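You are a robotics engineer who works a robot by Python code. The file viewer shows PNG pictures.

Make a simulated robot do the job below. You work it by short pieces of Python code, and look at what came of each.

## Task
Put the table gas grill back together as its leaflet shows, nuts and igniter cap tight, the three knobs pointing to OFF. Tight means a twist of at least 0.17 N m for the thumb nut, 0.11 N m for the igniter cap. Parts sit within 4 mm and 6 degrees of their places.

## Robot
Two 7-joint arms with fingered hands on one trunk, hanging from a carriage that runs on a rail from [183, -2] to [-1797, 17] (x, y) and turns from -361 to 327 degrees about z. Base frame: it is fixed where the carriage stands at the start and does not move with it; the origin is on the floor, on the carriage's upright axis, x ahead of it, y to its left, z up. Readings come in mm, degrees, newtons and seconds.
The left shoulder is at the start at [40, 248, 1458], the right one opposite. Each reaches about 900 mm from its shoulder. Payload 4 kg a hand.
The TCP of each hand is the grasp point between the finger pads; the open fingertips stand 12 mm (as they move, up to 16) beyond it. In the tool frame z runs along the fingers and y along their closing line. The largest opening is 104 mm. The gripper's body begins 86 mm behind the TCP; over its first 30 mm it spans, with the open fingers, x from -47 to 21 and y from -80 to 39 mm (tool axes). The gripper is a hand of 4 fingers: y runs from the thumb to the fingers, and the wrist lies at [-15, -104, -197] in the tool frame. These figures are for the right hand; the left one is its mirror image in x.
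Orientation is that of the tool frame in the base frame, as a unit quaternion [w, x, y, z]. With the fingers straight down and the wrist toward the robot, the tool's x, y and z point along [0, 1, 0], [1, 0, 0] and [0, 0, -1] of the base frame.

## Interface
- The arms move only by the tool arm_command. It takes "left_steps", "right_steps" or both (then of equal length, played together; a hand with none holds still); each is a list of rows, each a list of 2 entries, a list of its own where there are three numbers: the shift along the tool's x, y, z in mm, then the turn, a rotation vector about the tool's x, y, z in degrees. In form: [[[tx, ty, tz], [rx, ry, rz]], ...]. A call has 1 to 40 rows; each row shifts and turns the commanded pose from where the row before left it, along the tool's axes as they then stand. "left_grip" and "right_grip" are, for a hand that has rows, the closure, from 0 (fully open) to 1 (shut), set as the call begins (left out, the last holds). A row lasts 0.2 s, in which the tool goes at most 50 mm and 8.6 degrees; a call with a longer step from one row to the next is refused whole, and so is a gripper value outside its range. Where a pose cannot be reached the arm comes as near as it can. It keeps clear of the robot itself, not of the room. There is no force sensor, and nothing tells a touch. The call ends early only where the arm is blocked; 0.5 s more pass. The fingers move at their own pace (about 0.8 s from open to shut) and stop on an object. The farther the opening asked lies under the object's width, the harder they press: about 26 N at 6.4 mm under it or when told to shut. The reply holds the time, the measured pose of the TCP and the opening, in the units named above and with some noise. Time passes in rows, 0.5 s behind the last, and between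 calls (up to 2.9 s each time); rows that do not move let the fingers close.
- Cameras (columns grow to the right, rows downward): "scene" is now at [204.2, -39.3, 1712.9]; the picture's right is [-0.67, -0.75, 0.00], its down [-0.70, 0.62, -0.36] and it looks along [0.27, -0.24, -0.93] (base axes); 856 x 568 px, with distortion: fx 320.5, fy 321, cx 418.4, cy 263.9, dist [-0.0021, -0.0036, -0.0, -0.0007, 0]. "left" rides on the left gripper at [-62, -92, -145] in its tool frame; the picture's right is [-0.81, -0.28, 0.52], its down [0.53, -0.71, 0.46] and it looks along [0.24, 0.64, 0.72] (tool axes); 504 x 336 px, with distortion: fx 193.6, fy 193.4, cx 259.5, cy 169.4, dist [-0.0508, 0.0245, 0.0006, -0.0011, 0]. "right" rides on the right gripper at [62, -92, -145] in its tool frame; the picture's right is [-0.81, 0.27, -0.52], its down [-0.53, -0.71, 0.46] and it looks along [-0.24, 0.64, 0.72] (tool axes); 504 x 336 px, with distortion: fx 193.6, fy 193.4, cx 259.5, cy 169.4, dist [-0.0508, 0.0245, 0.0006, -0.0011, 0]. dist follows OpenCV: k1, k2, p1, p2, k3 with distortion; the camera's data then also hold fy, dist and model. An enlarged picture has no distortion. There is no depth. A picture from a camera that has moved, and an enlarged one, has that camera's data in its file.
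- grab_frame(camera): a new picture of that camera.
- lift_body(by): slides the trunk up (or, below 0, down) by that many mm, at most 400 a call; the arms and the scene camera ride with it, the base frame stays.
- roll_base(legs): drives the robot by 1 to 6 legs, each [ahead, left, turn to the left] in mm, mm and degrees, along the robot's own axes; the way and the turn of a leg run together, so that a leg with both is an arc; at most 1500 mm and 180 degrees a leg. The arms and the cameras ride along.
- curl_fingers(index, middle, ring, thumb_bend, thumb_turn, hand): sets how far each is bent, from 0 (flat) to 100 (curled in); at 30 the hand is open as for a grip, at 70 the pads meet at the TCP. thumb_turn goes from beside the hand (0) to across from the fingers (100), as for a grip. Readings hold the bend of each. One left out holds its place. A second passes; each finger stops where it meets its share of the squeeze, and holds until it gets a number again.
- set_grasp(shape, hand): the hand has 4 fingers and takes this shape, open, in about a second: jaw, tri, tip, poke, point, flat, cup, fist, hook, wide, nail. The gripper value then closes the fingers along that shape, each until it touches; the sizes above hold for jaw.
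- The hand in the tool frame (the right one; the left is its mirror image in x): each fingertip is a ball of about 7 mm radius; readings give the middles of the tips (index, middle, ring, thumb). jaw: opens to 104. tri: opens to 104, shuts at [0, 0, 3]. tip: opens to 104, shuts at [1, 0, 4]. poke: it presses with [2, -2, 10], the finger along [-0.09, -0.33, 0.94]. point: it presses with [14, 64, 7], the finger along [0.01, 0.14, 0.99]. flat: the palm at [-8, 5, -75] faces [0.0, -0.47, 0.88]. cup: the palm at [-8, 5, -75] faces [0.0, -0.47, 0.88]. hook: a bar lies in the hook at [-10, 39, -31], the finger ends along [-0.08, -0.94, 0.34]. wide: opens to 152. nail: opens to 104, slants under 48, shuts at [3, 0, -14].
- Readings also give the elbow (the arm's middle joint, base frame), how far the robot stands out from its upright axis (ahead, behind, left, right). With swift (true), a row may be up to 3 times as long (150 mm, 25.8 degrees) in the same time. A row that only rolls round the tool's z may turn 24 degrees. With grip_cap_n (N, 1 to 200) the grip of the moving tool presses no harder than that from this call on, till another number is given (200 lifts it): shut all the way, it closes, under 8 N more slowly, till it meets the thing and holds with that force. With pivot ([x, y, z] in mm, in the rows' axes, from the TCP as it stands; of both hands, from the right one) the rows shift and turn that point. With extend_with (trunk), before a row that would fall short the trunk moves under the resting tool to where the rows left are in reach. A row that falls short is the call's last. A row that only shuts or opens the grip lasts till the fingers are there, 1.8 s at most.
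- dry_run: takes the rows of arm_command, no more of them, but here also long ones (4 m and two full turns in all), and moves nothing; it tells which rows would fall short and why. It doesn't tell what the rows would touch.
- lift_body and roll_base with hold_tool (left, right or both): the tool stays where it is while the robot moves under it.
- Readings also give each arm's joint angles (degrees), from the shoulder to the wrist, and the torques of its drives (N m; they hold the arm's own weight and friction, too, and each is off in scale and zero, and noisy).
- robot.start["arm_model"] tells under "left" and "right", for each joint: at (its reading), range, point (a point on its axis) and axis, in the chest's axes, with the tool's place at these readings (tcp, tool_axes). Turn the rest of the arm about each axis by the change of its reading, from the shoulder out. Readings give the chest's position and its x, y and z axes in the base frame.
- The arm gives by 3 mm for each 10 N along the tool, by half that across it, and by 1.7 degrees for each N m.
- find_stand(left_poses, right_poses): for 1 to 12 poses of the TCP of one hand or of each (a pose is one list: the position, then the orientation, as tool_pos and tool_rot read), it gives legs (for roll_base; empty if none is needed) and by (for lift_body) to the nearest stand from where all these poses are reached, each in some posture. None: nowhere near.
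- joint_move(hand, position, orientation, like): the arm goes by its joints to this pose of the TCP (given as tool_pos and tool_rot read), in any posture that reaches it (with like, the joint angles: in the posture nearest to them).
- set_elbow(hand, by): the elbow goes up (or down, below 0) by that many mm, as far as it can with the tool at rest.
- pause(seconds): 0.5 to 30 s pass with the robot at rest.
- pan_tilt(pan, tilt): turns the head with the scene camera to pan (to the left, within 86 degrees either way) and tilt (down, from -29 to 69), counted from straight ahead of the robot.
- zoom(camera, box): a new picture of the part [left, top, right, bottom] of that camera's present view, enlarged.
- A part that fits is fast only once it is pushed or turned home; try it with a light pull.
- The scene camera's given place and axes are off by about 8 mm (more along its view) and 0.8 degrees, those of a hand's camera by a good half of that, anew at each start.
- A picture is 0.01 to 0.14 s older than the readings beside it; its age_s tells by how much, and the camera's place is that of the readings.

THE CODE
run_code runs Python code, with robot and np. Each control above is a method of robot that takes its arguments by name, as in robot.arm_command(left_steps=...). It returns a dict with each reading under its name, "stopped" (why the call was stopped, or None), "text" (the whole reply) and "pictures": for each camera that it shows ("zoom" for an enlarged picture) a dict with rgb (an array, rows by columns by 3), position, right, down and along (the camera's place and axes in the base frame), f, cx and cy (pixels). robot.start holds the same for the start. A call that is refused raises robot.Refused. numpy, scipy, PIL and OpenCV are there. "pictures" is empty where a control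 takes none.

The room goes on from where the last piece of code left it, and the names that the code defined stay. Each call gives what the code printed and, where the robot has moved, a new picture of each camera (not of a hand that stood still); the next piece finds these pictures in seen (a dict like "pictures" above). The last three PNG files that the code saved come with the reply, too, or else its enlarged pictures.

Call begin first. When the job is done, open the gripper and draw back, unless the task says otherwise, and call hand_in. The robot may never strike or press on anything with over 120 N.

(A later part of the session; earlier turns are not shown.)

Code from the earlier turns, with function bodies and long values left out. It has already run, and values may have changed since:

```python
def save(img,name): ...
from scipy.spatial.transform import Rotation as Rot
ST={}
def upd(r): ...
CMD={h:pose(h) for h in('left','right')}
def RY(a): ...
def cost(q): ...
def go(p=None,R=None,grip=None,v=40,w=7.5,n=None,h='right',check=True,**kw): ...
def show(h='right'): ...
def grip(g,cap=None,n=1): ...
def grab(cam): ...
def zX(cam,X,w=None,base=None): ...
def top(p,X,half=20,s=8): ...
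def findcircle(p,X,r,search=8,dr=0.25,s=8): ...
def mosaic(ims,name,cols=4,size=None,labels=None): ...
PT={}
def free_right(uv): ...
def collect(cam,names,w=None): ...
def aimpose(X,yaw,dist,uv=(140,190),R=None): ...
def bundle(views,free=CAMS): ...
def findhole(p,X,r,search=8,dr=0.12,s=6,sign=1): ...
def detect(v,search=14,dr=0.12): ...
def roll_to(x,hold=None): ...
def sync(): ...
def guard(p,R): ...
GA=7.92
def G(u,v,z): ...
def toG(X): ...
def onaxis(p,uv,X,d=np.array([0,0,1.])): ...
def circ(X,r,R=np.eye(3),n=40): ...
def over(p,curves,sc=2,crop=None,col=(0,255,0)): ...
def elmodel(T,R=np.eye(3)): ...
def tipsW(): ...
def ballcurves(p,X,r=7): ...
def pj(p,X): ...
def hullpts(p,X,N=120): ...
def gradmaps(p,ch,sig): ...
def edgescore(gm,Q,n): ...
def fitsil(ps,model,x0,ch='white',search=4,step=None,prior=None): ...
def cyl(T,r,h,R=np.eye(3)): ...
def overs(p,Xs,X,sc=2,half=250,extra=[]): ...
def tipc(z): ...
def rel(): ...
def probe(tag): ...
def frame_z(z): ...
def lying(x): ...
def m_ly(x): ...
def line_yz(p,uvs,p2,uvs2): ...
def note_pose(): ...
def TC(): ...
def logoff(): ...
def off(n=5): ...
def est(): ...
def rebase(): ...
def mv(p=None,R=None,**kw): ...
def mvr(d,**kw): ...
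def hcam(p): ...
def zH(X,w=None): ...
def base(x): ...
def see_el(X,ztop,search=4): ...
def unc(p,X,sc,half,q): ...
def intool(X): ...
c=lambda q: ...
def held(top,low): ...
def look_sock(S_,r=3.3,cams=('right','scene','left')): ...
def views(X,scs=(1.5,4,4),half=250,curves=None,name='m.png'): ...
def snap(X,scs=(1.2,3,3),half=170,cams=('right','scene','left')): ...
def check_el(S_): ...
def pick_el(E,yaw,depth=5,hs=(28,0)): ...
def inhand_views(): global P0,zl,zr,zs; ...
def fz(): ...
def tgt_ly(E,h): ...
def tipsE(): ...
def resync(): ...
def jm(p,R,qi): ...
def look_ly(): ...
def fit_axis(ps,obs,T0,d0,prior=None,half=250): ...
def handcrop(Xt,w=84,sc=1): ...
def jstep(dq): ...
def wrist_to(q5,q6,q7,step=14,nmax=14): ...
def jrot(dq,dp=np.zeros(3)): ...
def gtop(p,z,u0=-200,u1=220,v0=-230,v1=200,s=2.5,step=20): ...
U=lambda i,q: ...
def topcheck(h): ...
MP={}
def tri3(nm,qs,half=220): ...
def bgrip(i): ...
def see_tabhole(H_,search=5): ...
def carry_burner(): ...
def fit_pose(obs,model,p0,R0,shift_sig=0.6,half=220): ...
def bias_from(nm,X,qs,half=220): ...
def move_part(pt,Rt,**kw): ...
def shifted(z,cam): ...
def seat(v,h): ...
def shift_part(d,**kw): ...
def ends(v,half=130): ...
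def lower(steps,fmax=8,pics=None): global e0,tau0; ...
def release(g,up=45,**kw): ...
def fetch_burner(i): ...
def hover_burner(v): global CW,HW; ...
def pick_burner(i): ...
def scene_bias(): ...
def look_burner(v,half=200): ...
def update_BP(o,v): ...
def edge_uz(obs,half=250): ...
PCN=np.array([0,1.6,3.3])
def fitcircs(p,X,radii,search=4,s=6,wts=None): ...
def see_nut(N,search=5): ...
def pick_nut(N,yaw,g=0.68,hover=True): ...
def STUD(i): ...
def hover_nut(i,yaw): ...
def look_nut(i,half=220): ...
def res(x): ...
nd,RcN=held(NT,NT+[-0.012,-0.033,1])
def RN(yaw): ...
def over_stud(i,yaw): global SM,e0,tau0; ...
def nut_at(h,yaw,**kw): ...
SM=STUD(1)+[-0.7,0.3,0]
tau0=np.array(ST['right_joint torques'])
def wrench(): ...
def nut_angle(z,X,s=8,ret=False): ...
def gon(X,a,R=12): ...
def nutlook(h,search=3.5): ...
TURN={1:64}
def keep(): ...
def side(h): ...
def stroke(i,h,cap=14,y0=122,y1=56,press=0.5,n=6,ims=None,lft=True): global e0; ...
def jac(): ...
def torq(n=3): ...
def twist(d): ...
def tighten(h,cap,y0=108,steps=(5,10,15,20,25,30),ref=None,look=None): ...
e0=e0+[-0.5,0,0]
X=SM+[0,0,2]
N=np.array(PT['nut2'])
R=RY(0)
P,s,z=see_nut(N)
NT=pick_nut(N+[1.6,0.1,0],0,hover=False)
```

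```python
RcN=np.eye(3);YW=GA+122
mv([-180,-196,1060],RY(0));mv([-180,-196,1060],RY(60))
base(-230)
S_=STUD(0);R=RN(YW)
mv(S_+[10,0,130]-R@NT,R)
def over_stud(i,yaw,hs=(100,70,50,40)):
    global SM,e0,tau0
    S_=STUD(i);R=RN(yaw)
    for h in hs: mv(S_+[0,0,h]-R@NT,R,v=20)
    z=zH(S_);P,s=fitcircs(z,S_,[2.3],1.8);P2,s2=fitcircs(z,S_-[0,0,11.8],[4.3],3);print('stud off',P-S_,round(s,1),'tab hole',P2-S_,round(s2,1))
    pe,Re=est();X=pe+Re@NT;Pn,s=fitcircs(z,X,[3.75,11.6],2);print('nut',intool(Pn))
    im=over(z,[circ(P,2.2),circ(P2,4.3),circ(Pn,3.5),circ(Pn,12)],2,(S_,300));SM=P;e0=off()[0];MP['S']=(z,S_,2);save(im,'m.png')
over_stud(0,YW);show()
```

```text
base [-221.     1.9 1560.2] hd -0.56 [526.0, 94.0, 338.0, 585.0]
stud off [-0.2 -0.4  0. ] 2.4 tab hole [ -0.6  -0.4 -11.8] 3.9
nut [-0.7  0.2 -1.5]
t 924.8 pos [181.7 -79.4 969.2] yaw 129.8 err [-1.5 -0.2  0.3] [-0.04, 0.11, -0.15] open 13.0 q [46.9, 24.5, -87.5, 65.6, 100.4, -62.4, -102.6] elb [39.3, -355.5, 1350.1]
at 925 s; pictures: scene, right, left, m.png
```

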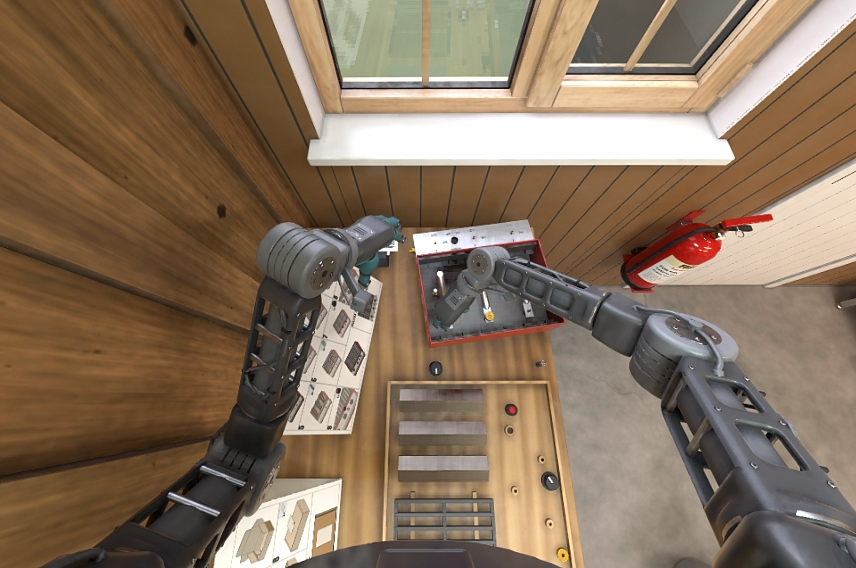

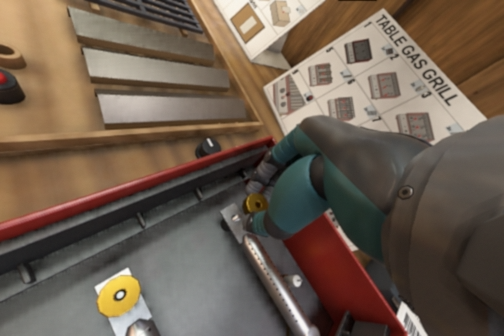

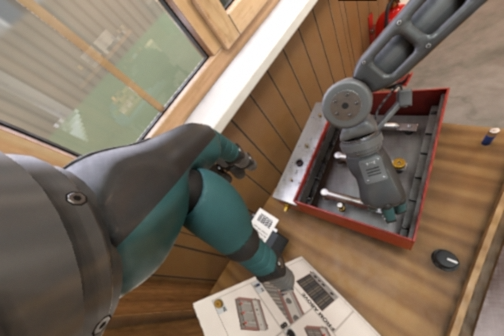

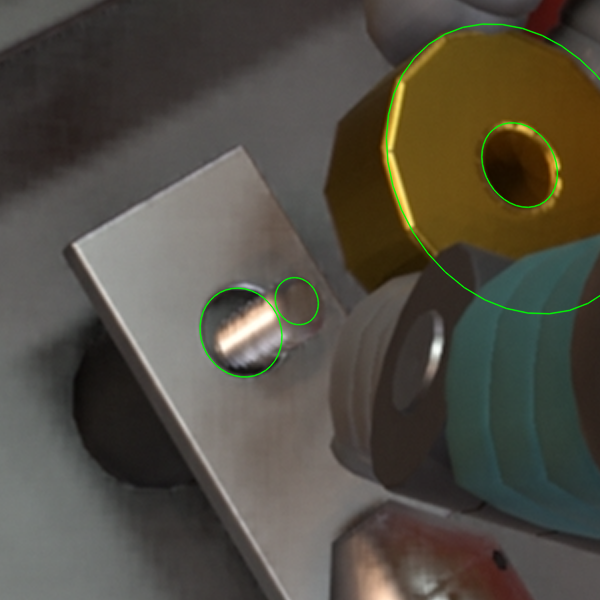

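```python
NT=np.array([-0.5,0.2,-1.5])
def lower_nut():
    global tau0
    for h in (30,22,17): print(h,nut_at(h,YW,v=6))
    tau0=torq(2)
    ims=[handcrop(NT)]
    for h in (14,12,10,8,6.5,5):
        e=nut_at(h,YW,v=2);f=fz();print(h,e,f);ims.append(handcrop(NT))
        if e[2]>3 or f[2]>4: break
    mosaic(ims[:1]+ims[-5:],'m.png',3);return h
h=lower_nut()
```

```text
30 [-0.9 -0.   0.1]
22 [-0.7  1.1  0.8]
17 [-0.5  0.7 -0.2]
14 [-0.4  0.5  0.2] [ 0.  -0.2  2. ]
12 [ 0.2  2.2 -0.3] [0.1 0.6 0.4]
10 [-0.2  2.   0.9] [-0.4  0.1  1.5]
8 [0.6 1.8 0.3] [-0.2  0.1  1.4]
6.5 [-0.4  1.9  0.3] [-0.3  0.6  1.4]
5 [-0.2  1.6  1.4] [-1.1  1.5  1.1]
at 931 s; pictures: scene, right, m.png
```

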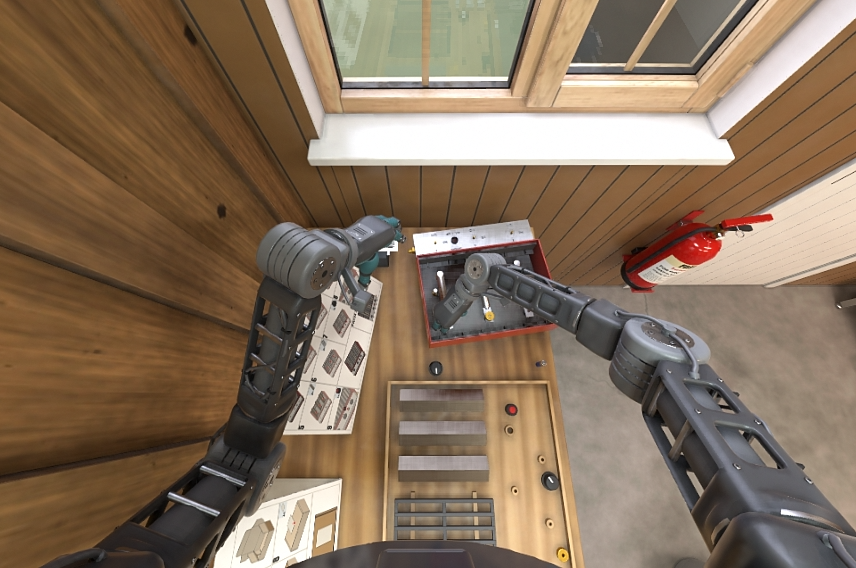

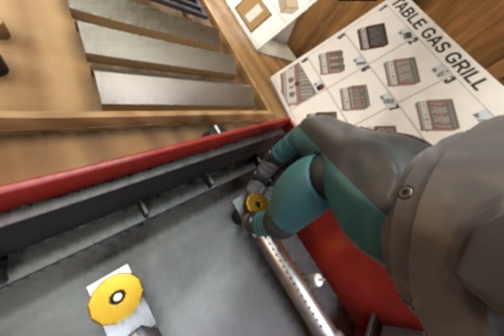

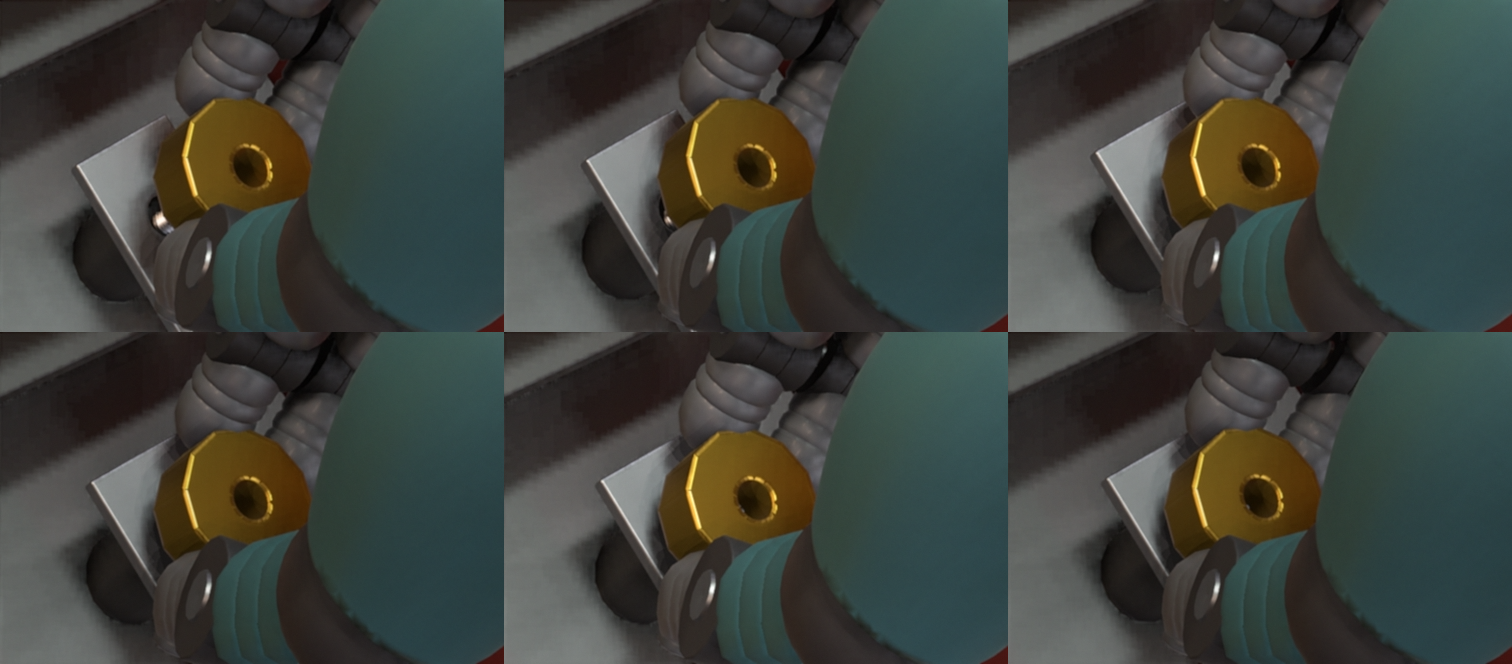

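```python
e=nut_at(3.8,YW,v=2);print(e,fz())
ims=[handcrop(NT)]
for k,yw in enumerate((106,90,74,58)):
    e=nut_at(4.0,GA+yw,w=5);print(yw,e,ST['right_opening']);ims.append(handcrop(NT))
grip(0.68,n=3);NT=np.array([0,-0.4,-2.5]);print(nut_at(6.3,GA+58));keep()
P,a,q,im=nutlook(6.3);print(P-SM,a);d,im2=side(6);print(d)
TURN[0]=64
mosaic(ims+[np.hstack([im[:,50:250],im2])],'m.png',3)
```

```text
[0.6 0.3 1.9] [-3.2  0.5  6.6]
106 [ 1.  -0.1  1.8] 14.5
90 [1.3 1.1 1.3] 14.5
74 [1.6 0.7 1.2] 14.5
58 [1.5 0.9 1.1] 14.5
[-0.2  0.3  0.1]
[0.7 1.2 6.3] 14.102712975490919
[-0.4  2.4  0. ]
at 939 s; pictures: scene, right, m.png
```

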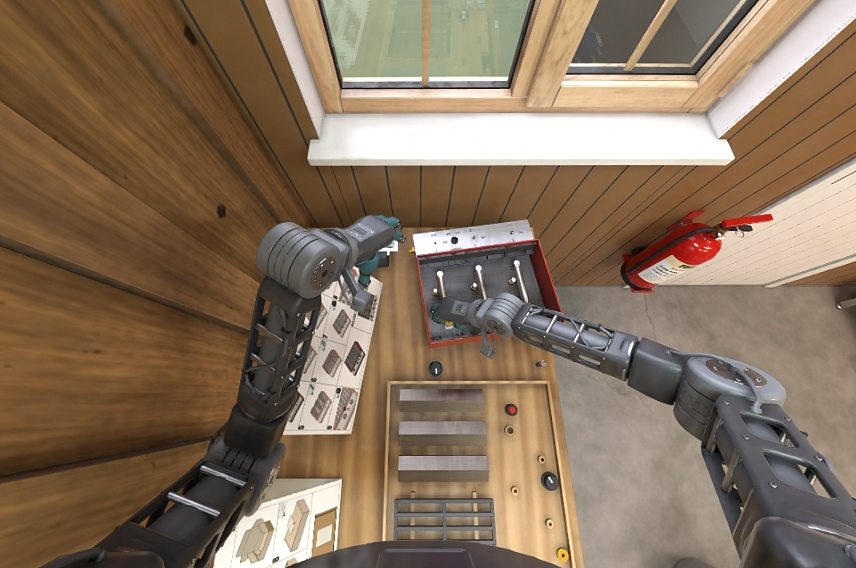

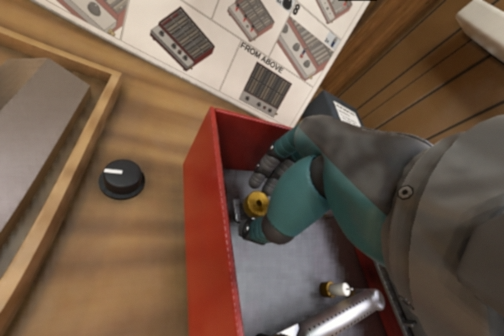

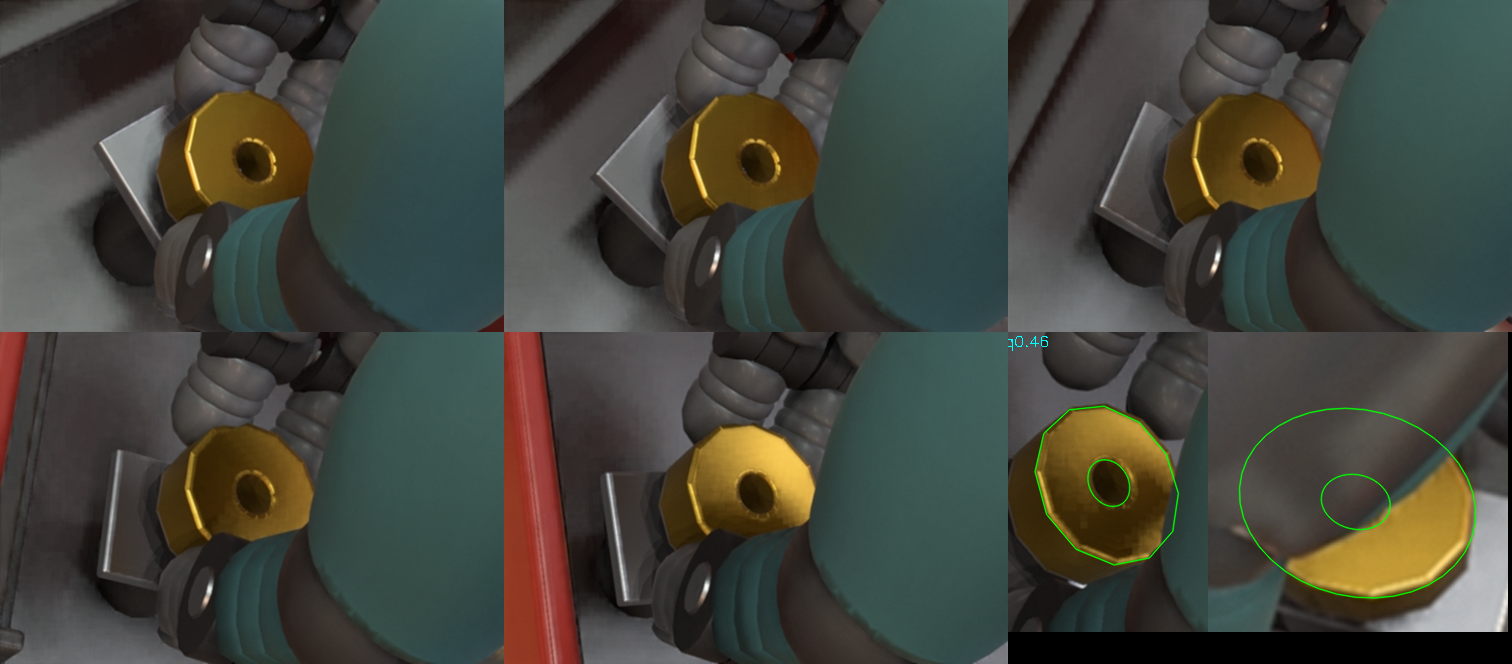

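```python
ims=[];h=6.3
for k in range(11):
    h=max(3.0,h-0.18);t,L=stroke(0,h,ims=ims)
    if t<50: break
mosaic(ims[-8:],'m.png',4)
```

```text
h 6.1 off [-0.8  1.6] [ 0.5 -0.1] rd [0.4 0.2 0.5] turn [0, 8, 13, 10, 13, 10, 10, 0] sum 63 total 127 ez 0.7 op 16.7 left [-0.4, 2.45]
h 5.9 off [0.2 1.3] [0.8 1. ] rd [-0.5  0.3  0.1] turn [0, 9, 10, 11, 9, 12, 11, 1] sum 62 total 189 ez 0.2 op 16.8 left [-6.25, 6.2]
h 5.8 off [-0.3  0. ] [1.3 0.3] rd [-0.3  0.4  1.7] turn [0, 4, 10, 14, 10, 10, 10, 1] sum 58 total 247 ez 1.5 op 16.1 left [-0.45, 2.55]
h 5.6 off [-0.1  0. ] [1.7 1.2] rd [-0.4  0.7  0.6] turn [0, 10, 12, 10, 11, 12, 10, 1] sum 65 total 312 ez 1.7 op 16.0 left [-0.5, 2.65]
h 5.4 off [-0.4  0.3] [1.4 0.9] rd [-0.5  0.9  1. ] turn [0, 7, 11, 14, 10, 11, 8, 1] sum 61 total 373 ez 0.8 op 15.9 left [-6.25, 6.25]
h 5.2 off [0.7 1.3] [0.3 0.2] rd [-0.2  0.4  1.1] turn [0, 5, 10, 13, 9, 10, 8, 1] sum 55 total 429 ez 0.8 op 15.5 left [-0.45, 2.65]
h 5.0 off [-0.1  0.3] [1.6 0.2] rd [-1.6  0.9  0.8] turn [1, 10, 10, 10, 11, 13, 11, 0] sum 67 total 495 ez 0.7 op 16.7 left [-0.65, 2.75]
h 4.9 off [0.2 1. ] [0.3 0.5] rd [-0.5  0.2  1. ] turn [0, 10, 11, 9, 10, 10, 13, 0] sum 62 total 557 ez 0.6 op 16.0 left [-0.35, 2.85]
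h 4.7 off [-0.8  0.7] [0.8 0.7] rd [-0.1  0.9  0.6] turn [0, 9, 11, 11, 10, 11, 9, 0] sum 63 total 620 ez 1.3 op 16.2 left [-0.55, 2.9]
h 4.5 off [0.2 0.2] [0.9 0.2] rd [-0.4  0.5  1.4] turn [-1, 9, 12, 11, 11, 10, 10, 0] sum 63 total 682 ez 1.7 op 15.7 left [-0.55, 3.1]
h 4.3 off [0.1 1.3] [0.7 0.2] rd [-0.   0.5  0.3] turn [0, 8, 11, 13, 12, 10, 11, 0] sum 63 total 746 ez 0.3 op 16.1 left [-0.45, 3.0]
at 1065 s; pictures: scene, m.png
```

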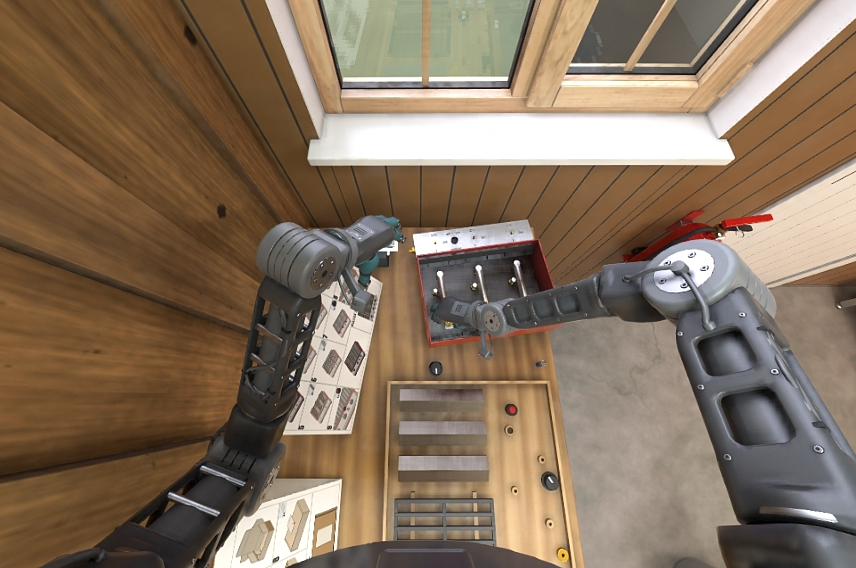

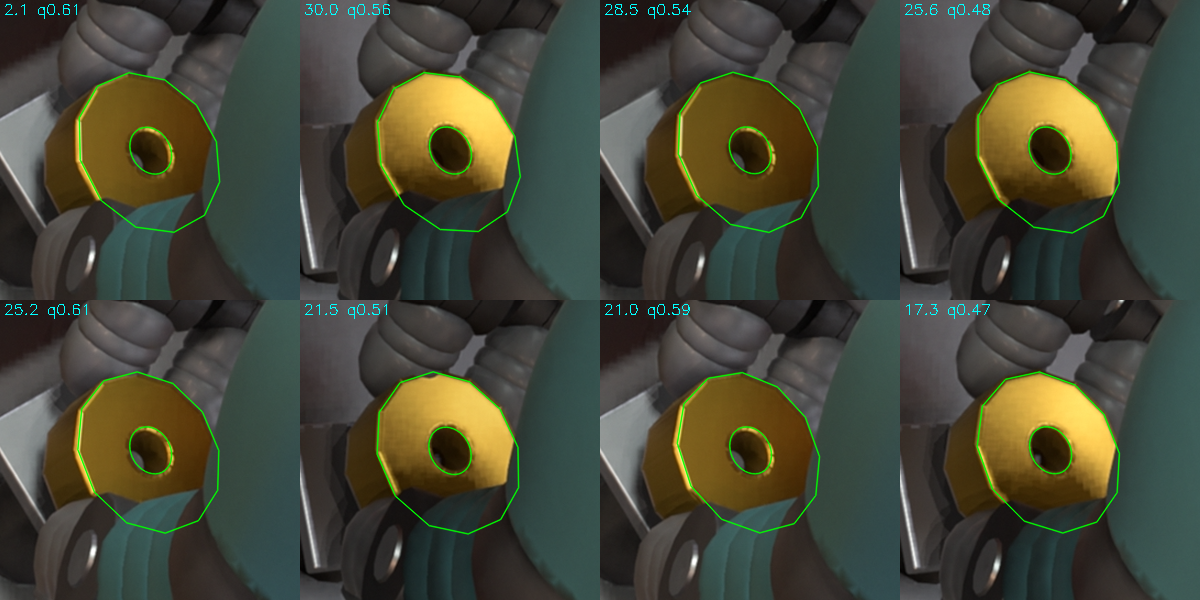

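```python
show()
def elbow_to(z=1350):
    d=z-ST['right_elbow'][2]
    if abs(d)>25:
        r=upd(robot.set_elbow(hand='right',by=float(d)));print('elbow',ST['right_elbow'],r['stopped'])
nut_at(h+14,GA+75,v=7);elbow_to(1350);show();print(ST['chest_position'] if 'chest_position' in ST else [k for k in ST])
```

```text
t 1065.2 pos [181.7 -78.6 932.5] yaw 64.1 err [-4.5 -0.2  2.6] [-0.22, 0.05, 0.2] open 34.8 q [72.5, 18.8, -145.6, 82.8, 135.2, 13.6, -48.9] elb [103.9, -340.3, 1443.2]
elbow [2.2, -409.1, 1345.0] None
t 1067.4 pos [182.2 -78.3 946.8] yaw 82.8 err [-4.  -0.1  3. ] [-0.35, -0.09, -0.14] open 34.8 q [41.5, 34.8, -90.2, 79.8, 85.4, -28.4, -52.7] elb [2.2, -409.1, 1345.0]
['stopped', 'time', 'left_tool_pos', 'left_tool_rot', 'left_opening', 'left_shape', 'left_bend', 'left_fingertips', 'left_joint angles', 'left_joint torques', 'left_elbow', 'right_tool_pos', 'right_tool_rot', 'right_opening', 'right_shape', 'right_bend', 'right_fingertips', 'right_joint angles', 'right_joint torques', 'right_elbow', 'trunk travel left (down, up)', 'robot x, y, heading', 'stands out', 'chest position', 'chest axes', 'head pan, tilt', "left joints allow a turn about the tool's z of", 'stopped (left hand)', "right joints allow a turn about the tool's z of", 'right hand out of reach, approached as far as the arm can']
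at 1067 s; pictures: scene, right
```

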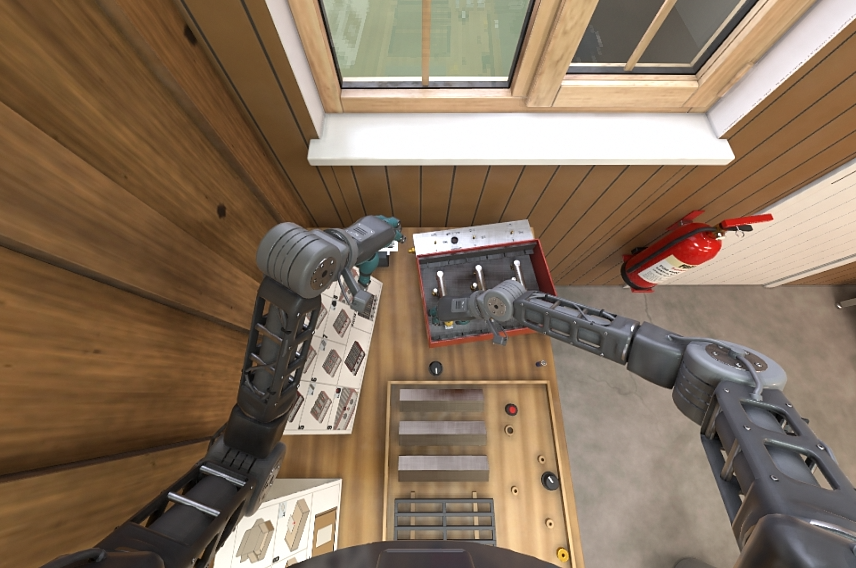

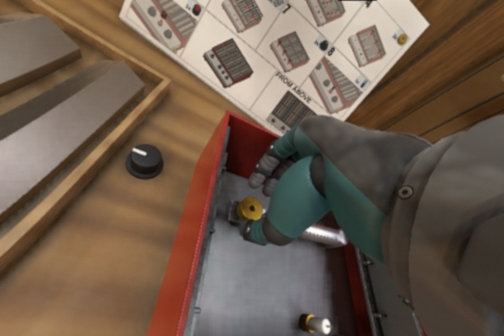

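```python
def rundown(i,nmax,stop=1370,lft=True):
    global h
    ims=[]
    for k in range(nmax):
        if TURN[i]>stop-50: break
        if ST['right_elbow'][2]>1405 and CMD['right'][0][2]<940:
            nut_at(h+14,GA+75,v=7);elbow_to(1345);nut_at(h,GA+75,v=5)
        h=max(2.8,h-0.18);t,L=stroke(i,h,ims=ims,lft=lft)
        if t<50: break
    if ims: mosaic(ims[-8:],'m.png',4)
print(nut_at(h+7,GA+75,v=5),nut_at(h,GA+75,v=5))
rundown(0,11)
```

```text
[0.5 0.8 1.2] [-0.1  0.4 -0. ]
h 4.1 off [-0.1 -0.3] [0.2 0.1] rd [0.4 1.4 1. ] turn [0, 10, 11, 11, 11, 11, 10, 0] sum 63 total 809 ez 1.3 op 16.7 left [-0.65, 3.0]
h 4.0 off [0.2 1.7] [1.6 0.8] rd [-0.1 -0.2  0.5] turn [-1, 6, 11, 11, 10, 13, 11, 0] sum 62 total 871 ez 1.0 op 16.4 left [-0.75, 3.05]
h 3.8 off [0.2 0.6] [1.2 2. ] rd [-0.1 -0.3  1.2] turn [1, 10, 10, 11, 10, 12, 10, 1] sum 66 total 937 ez 1.7 op 17.0 left [-0.55, 3.15]
h 3.6 off [0.1 1.1] [2.3 1.3] rd [-0.5 -0.2  1.2] turn [0, 7, 12, 11, 10, 13, 10, 0] sum 63 total 1000 ez 1.0 op 15.7 left [-1.1, 3.05]
h 3.4 off [0.3 1.8] [2.3 1.2] rd [-1.2 -0.  -0.3] turn [0, 8, 12, 13, 10, 11, 10, 0] sum 64 total 1064 ez 0.3 op 17.2 left [-0.85, 3.15]
h 3.2 off [0.8 0. ] [2.  0.9] rd [-1.4  0.8 -0.1] turn [-1, 10, 8, 11, 10, 9, 8, 1] sum 57 total 1122 ez 0.4 op 15.9 left [-0.85, 3.15]
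h 3.1 off [-1.1  0.8] [1.4 0.4] rd [ 0.6  1.4 -0.1] turn [0, 3, 14, 10, 10, 12, 10, 0] sum 58 total 1180 ez 0.4 op 15.8 left [-0.8, 3.25]
h 2.9 off [-0.2  0.8] [1.7 0.2] rd [-1.   1.   0.4] turn [0, 9, 11, 14, 11, 11, 6, 0] sum 63 total 1243 ez 0.8 op 14.6 left [-0.9, 3.35]
h 2.8 off [0.  0.3] [1.2 1.1] rd [-0.5  0.4  0.7] turn [-1, 6, 14, 11, 10, 10, 9, 1] sum 61 total 1304 ez 0.7 op 15.6 left [-0.7, 3.45]
h 2.8 off [-0.1 -0.1] [0.8 0. ] rd [-0.3  0.5  0.6] turn [0, 3, 11, 12, 11, 11, 6, 0] sum 54 total 1358 ez 1.0 op 14.3 left [-0.85, 3.4]
at 1180 s; pictures: scene, right, m.png
```

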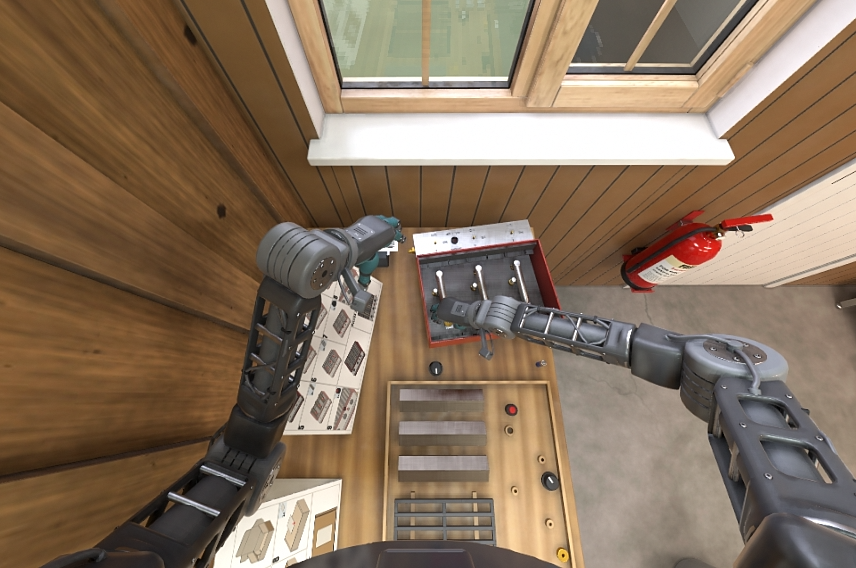

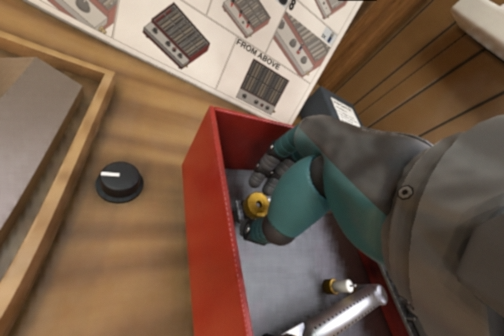

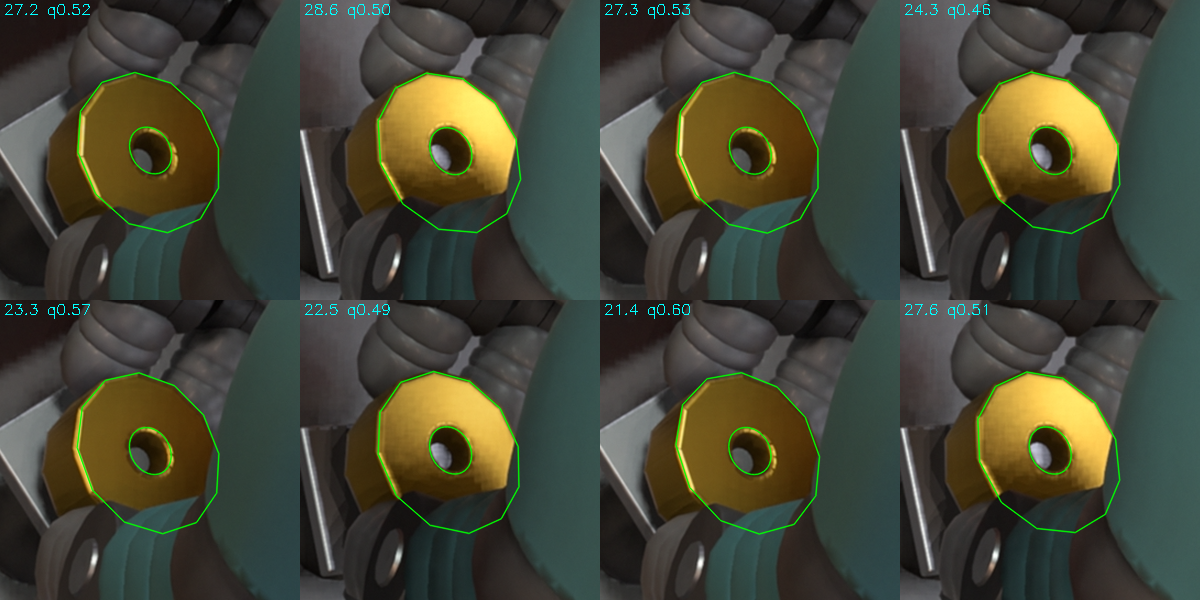

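```python
def tighten(i,h,cap,y0=108,steps=(8,16,24,32),look=None,dx=0,nav=3,ims=None):
    global e0
    look=look or nutlook
    nut_at(h,GA+y0+5,w=6);ea=nut_at(h,GA+y0);keep();P,a0,q,im=look(h)
    e0=e0+0.3*ea-0.4*(P-SM-[0,0,h]-[0.4,0.6,0]);ref=[]
    for s in steps: nut_at(h,GA+y0-s);ref.append(torq(nav))
    nut_at(h,GA+y0+5,w=6);nut_at(h,GA+y0);keep();P,a0,q,im=look(h);a_st=a0
    grip(1.0,cap=cap,n=4);op0=ST['right_opening'];out=[];tot=0;sp=0
    for s,r in zip(steps,ref):
        nut_at(h,GA+y0-s);W=twist(torq(nav)-r);keep();_,a,q,im=look(h)
        if q>0.3: tot+=-((a-a0+19)%30-19);a0=a
        out.append('%d:%.0f%s M%.2f F%.0f'%(s,tot,'' if q>0.3 else '?',-W[5],np.hypot(W[0],W[1])))
        if ST['right_opening']<op0-4: break
    if ims is not None: ims.append(im)
    op=ST['right_opening'];grip(0.68,n=3);keep();P,a,q,im=look(h);tot+=-((a-a0+19)%30-19);TURN[i]+=tot
    print('off',(P-SM)[:2],'op',op0,op,' | '.join(out),' => %.1f total %.0f'%(tot,TURN[i]))
    return tot
ims=[]
nut_at(h+14,GA+75,v=7);elbow_to(1345);nut_at(h,GA+75,v=5)
for k in range(6):
    t=tighten(0,2.3,17,ims=ims)
    if t<3: break
mosaic(ims,'m.png',3)
```

```text
elbow [5.5, -409.8, 1349.9] None
off [0.2 2.3] op 14.5 15.1 8:1 M0.04 F5 | 16:10 M0.04 F6 | 24:19 M0.09 F4 | 32:27 M0.07 F4  => 27.1 total 1385
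off [1.2 1.2] op 17.7 17.2 8:5 M-0.00 F2 | 16:13 M-0.06 F3 | 24:22 M0.04 F2 | 32:28 M-0.03 F0  => 28.0 total 1413
off [ 0.2 -0. ] op 17.0 14.8 8:6 M-0.07 F4 | 16:16 M0.00 F4 | 24:21 M-0.02 F4 | 32:31 M-0.00 F2  => 30.8 total 1444
off [0.3 0.8] op 14.1 12.5 8:1 M-0.17 F7 | 16:9 M-0.05 F6 | 24:16 M0.04 F5 | 32:21 M0.12 F3  => 20.5 total 1464
off [1.6 1.2] op 15.6 13.5 8:1 M-0.04 F6 | 16:9 M-0.02 F8 | 24:18 M0.09 F5 | 32:23 M0.09 F4  => 21.5 total 1486
off [0.8 0.6] op 13.7 12.6 8:-0 M-0.12 F6 | 16:0 M0.02 F4 | 24:5 M0.12 F3 | 32:10 M0.28 F2  => 9.8 total 1495
at 1322 s; pictures: scene, right, m.png
```

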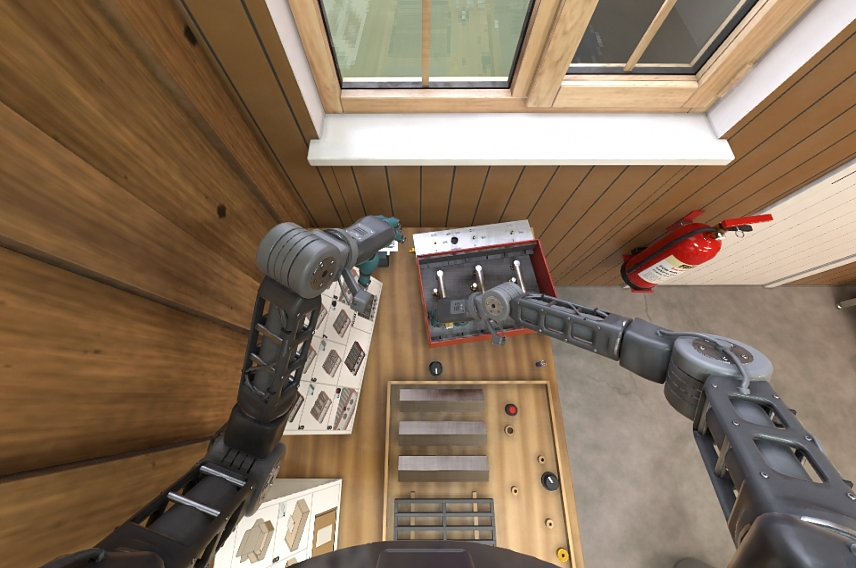

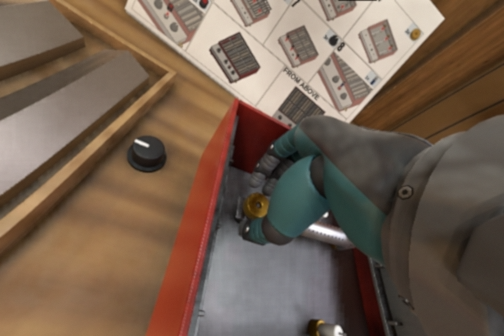

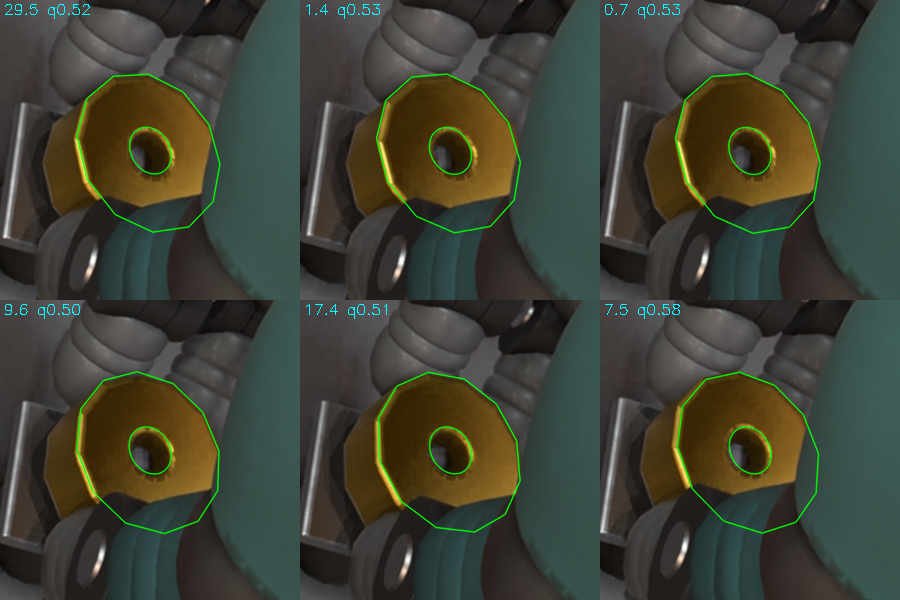

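```python
ims=[]
for k in range(3):
    if ST['right_elbow'][2]>1390: nut_at(h+14,GA+75,v=7);elbow_to(1345);nut_at(h,GA+75,v=5)
    t=tighten(0,2.3,18,y0=118,steps=(16,24,32,40,48,56),ims=ims)
    if t<3: break
mosaic(ims,'m.png',3)
```

```text
off [2.2 0.6] op 17.1 15.4 16:2 M-0.07 F4 | 24:12 M-0.05 F7 | 32:20 M0.09 F7 | 40:22 M0.13 F3 | 48:22 M0.10 F4 | 56:22? M0.10 F7  => 21.8 total 1517
off [1.6 1.7] op 15.0 10.8 16:-0 M-0.04 F6 | 24:1 M0.15 F5 | 32:7 M0.28 F3 | 40:17 M0.13 F6  => 6.6 total 1524
off [3.5 1. ] op 14.3 13.6 16:1 M0.07 F3 | 24:1 M0.13 F3 | 32:2 M0.27 F1 | 40:10 M0.33 F5 | 48:10? M0.05 F7 | 56:10? M0.14 F9  => 7.9 total 1532
at 1416 s; pictures: scene, right, m.png
```

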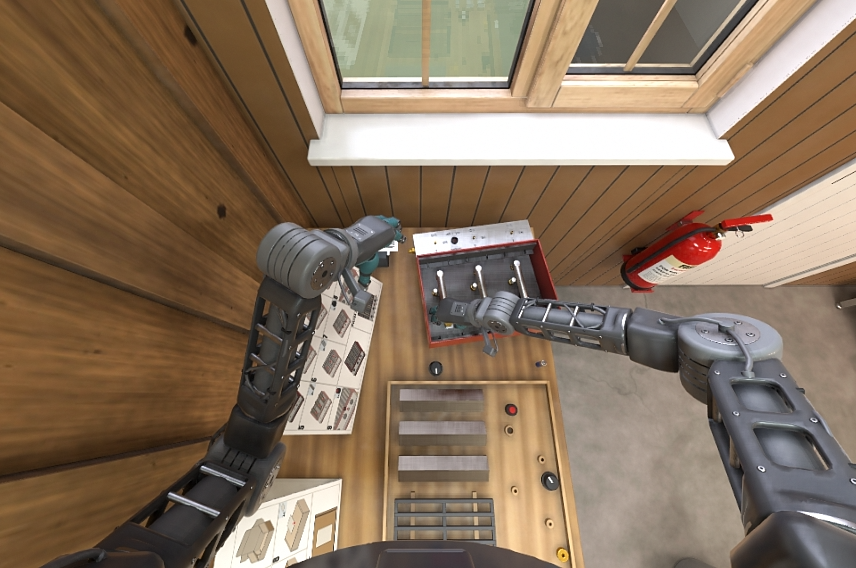

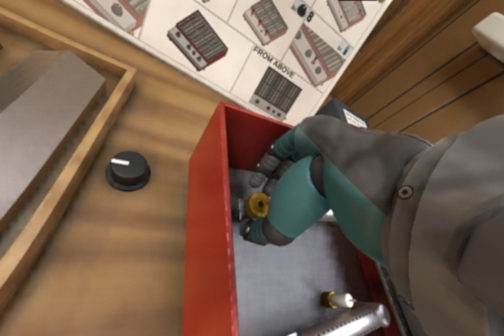

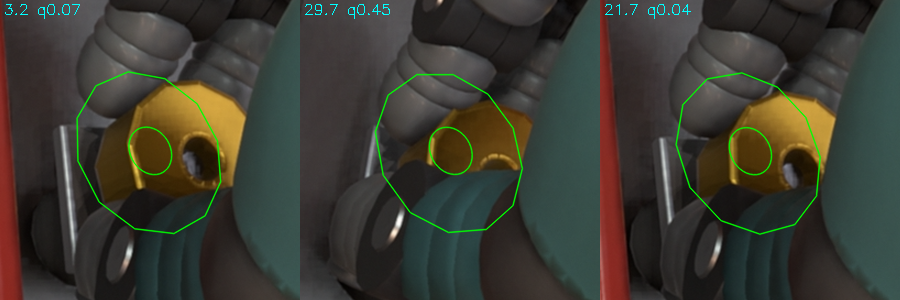

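```python
def recentre(h,yw=95,look=None):
    global e0
    look=look or nutlook
    ea=nut_at(h,GA+yw,w=6);keep();P,a,q,im=look(h,4.5);d=P-SM-[0,0,h]-[0.3,0.6,0];e0=e0-0.7*d+0.2*ea*[1,1,2];nut_at(h,GA+yw);keep();return d
def proof(i,h,cap,y0=112,lag=32,du=2.0,look=None,ims=None,nav=6):
    global e0
    look=look or nutlook
    nut_at(h,GA+y0+4,w=6);nut_at(h,GA+y0);keep();P,a0,q,im=look(h)
    grip(1.0,cap=cap,n=4);op0=ST['right_opening'];es=e0.copy()
    for s in np.linspace(0,lag,5)[1:]:
        e0=es+RY(GA+y0-s)[:,0]*du*s/lag;nut_at(h,GA+y0-s,w=4)
    T1=torq(nav);op=ST['right_opening'];keep();_,a,q,im=look(h)
    if ims is not None: ims.append(im)
    grip(0.68,n=3);T0=torq(nav);W=twist(T1-T0);keep();_,a,q,im=look(h);e0=es
    d=-((a-a0+22)%30-22);TURN[i]=TURN.get(i,0)+d
    print('off',(P-SM)[:2],'op',op0,op,'dT',np.round(T1-T0,2).tolist(),'F',W[:3],'M',np.round(W[3:],3).tolist(),'turned %.1f total %.0f'%(d,TURN[i]))
    return d,-W[5]
ims=[]
print(recentre(2.3),recentre(2.3))
for k in range(3): proof(0,2.3,18,ims=ims)
mosaic(ims,'m.png',3)
```

```text
[-0.2  1.1 -0. ] [ 0.6  1.8 -0. ]
off [1.4 2. ] op 11.7 11.1 dT [3.46, 1.38, 2.66, -2.86, -0.3, 1.45, 0.0] F [ 6.5 -0.5 -1.3] M [-0.001, 0.015, -0.306] turned -0.5 total 1531
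off [0.6 1. ] op 13.3 12.5 dT [2.47, 2.18, 1.66, -3.32, -0.58, 1.57, -0.02] F [ 7.2 -0.4 -5.4] M [-0.008, -0.009, -0.345] turned 1.8 total 1533
off [0.4 1. ] op 12.8 11.9 dT [2.25, 1.54, 1.63, -2.29, -0.37, 1.23, 0.01] F [ 5.5 -0.3 -3.1] M [-0.007, -0.008, -0.284] turned 1.4 total 1534
at 1463 s; pictures: scene, right, m.png
```

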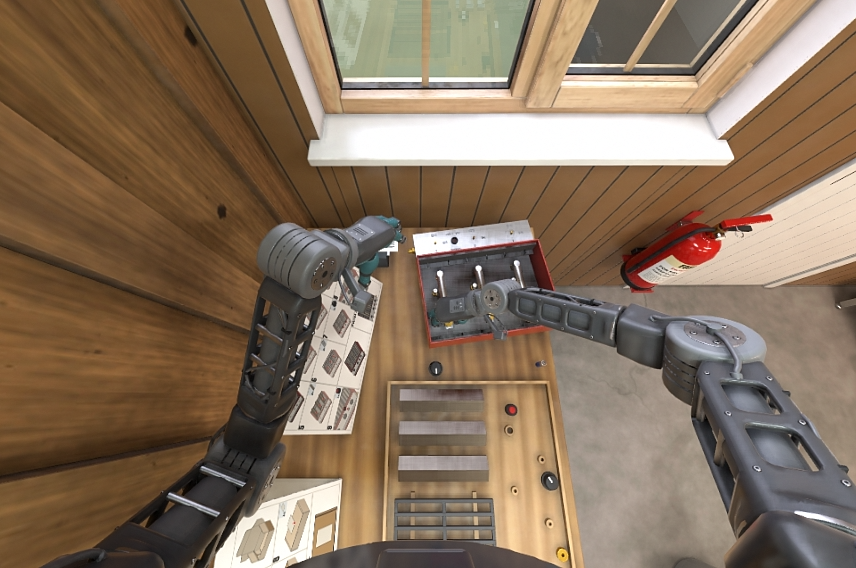

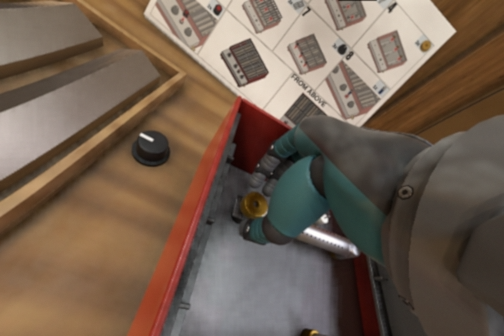

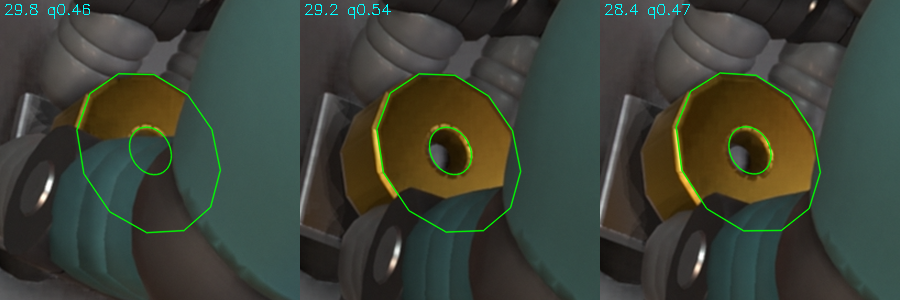

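```python
SM0=SM.copy()
def leave(h=2.5):
    nut_at(h,GA+90,w=6);keep();go(CMD['right'][0]+[0,0,20],v=7);go(CMD['right'][0]+[0,0,50],v=17);go(CMD['right'][0]+[0,0,60],v=30);resync()
leave();elbow_to(1390);resync()
mv([200,-200,1060],RY(9))
base(-780)
N=np.array(PT['nut3']);R=RY(9)
mv(N+[0,2,180]-R@PCN,R);mv(N+[0,2,100]-R@PCN,R);mv(N+[0,2,55]-R@PCN,R,v=20);mv(N+[0,2,30]-R@PCN,R,v=12)
P,s,z=see_nut(N);print(P-N,s)
wall=np.array([[-420,-338.5,885],[-280,-338.5,885]])
tp=tipsE()[[0,1,3]]*[1,1,0]+[0,0,885]
save(over(zH(N,130),[circ(P,3.5),circ(P,12.3),wall]+[circ(t,7) for t in tp],1.8),'m.png');show()
```

```text
elbow [15.6, -439.0, 1388.0] None
base [-774.1    6.7 1559. ] hd -0.47 [526.0, 94.0, 338.0, 575.0]
[0.4 0.9 0. ] 3.4168227918314105
t 1480.1 pos [-347.7 -320.   914.2] yaw 9.1 err [0.1 1.3 0.6] [0.24, 0.1, 0.08] open 34.6 q [11.0, 51.7, -58.1, 84.0, 6.2, -22.6, 57.9] elb [-682.9, -481.7, 1348.5]
at 1480 s; pictures: scene, right, left, m.png
```

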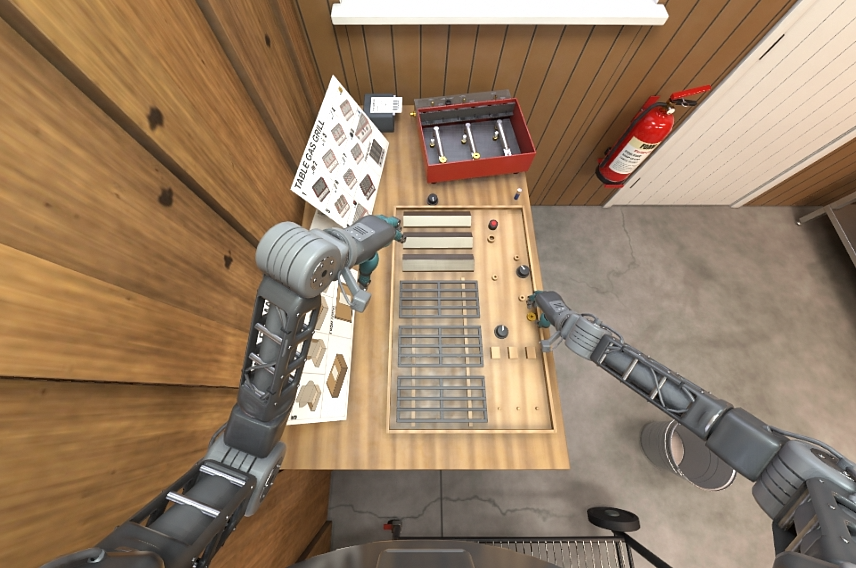

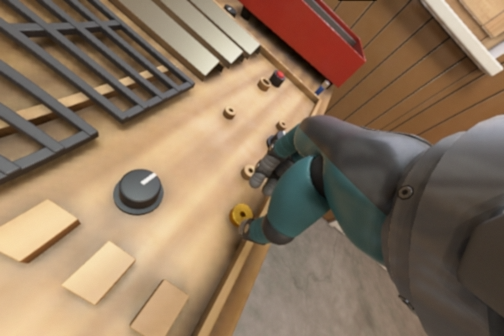

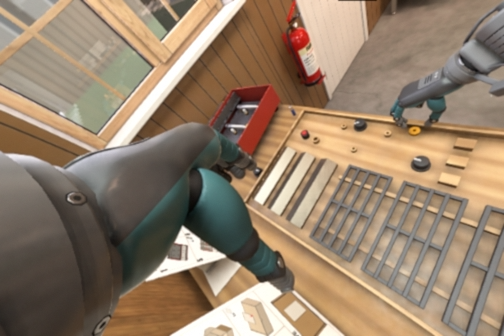

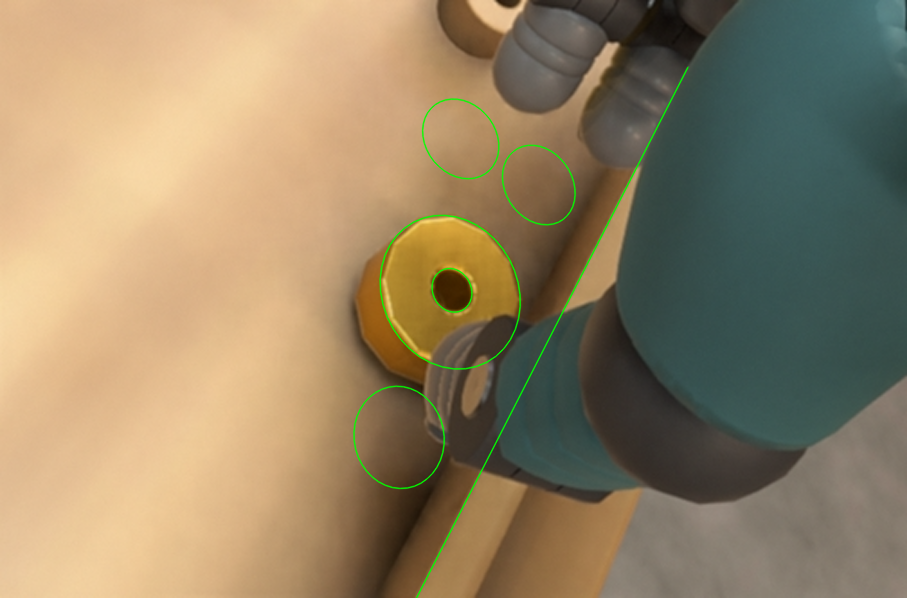

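```python
NT=pick_nut(P,9,hover=False);print(NT)
```

```text
nut off [0. 0. 0.] 3.4
15 [0.4 0.6 0.2]
5 [ 0.   0.8 -0.2]
-5 [ 1.2 -0.8  1.5]
in tool [ 0.9  1.6 -1.3] 3.3
12.7 [[7.8, 13.9, 4.3], [-8.2, 11.6, 4.6], [-25.1, -6.7, -55.8], [0.1, -21.6, 4.8]]
in tool [ 2.3 -1.1 -1.3] 3.0
11.9
in tool [ 2.5  0.3 -1.3] 3.1
[ 2.5  0.3 -1.3]
at 1485 s; pictures: scene, right, m.png
```

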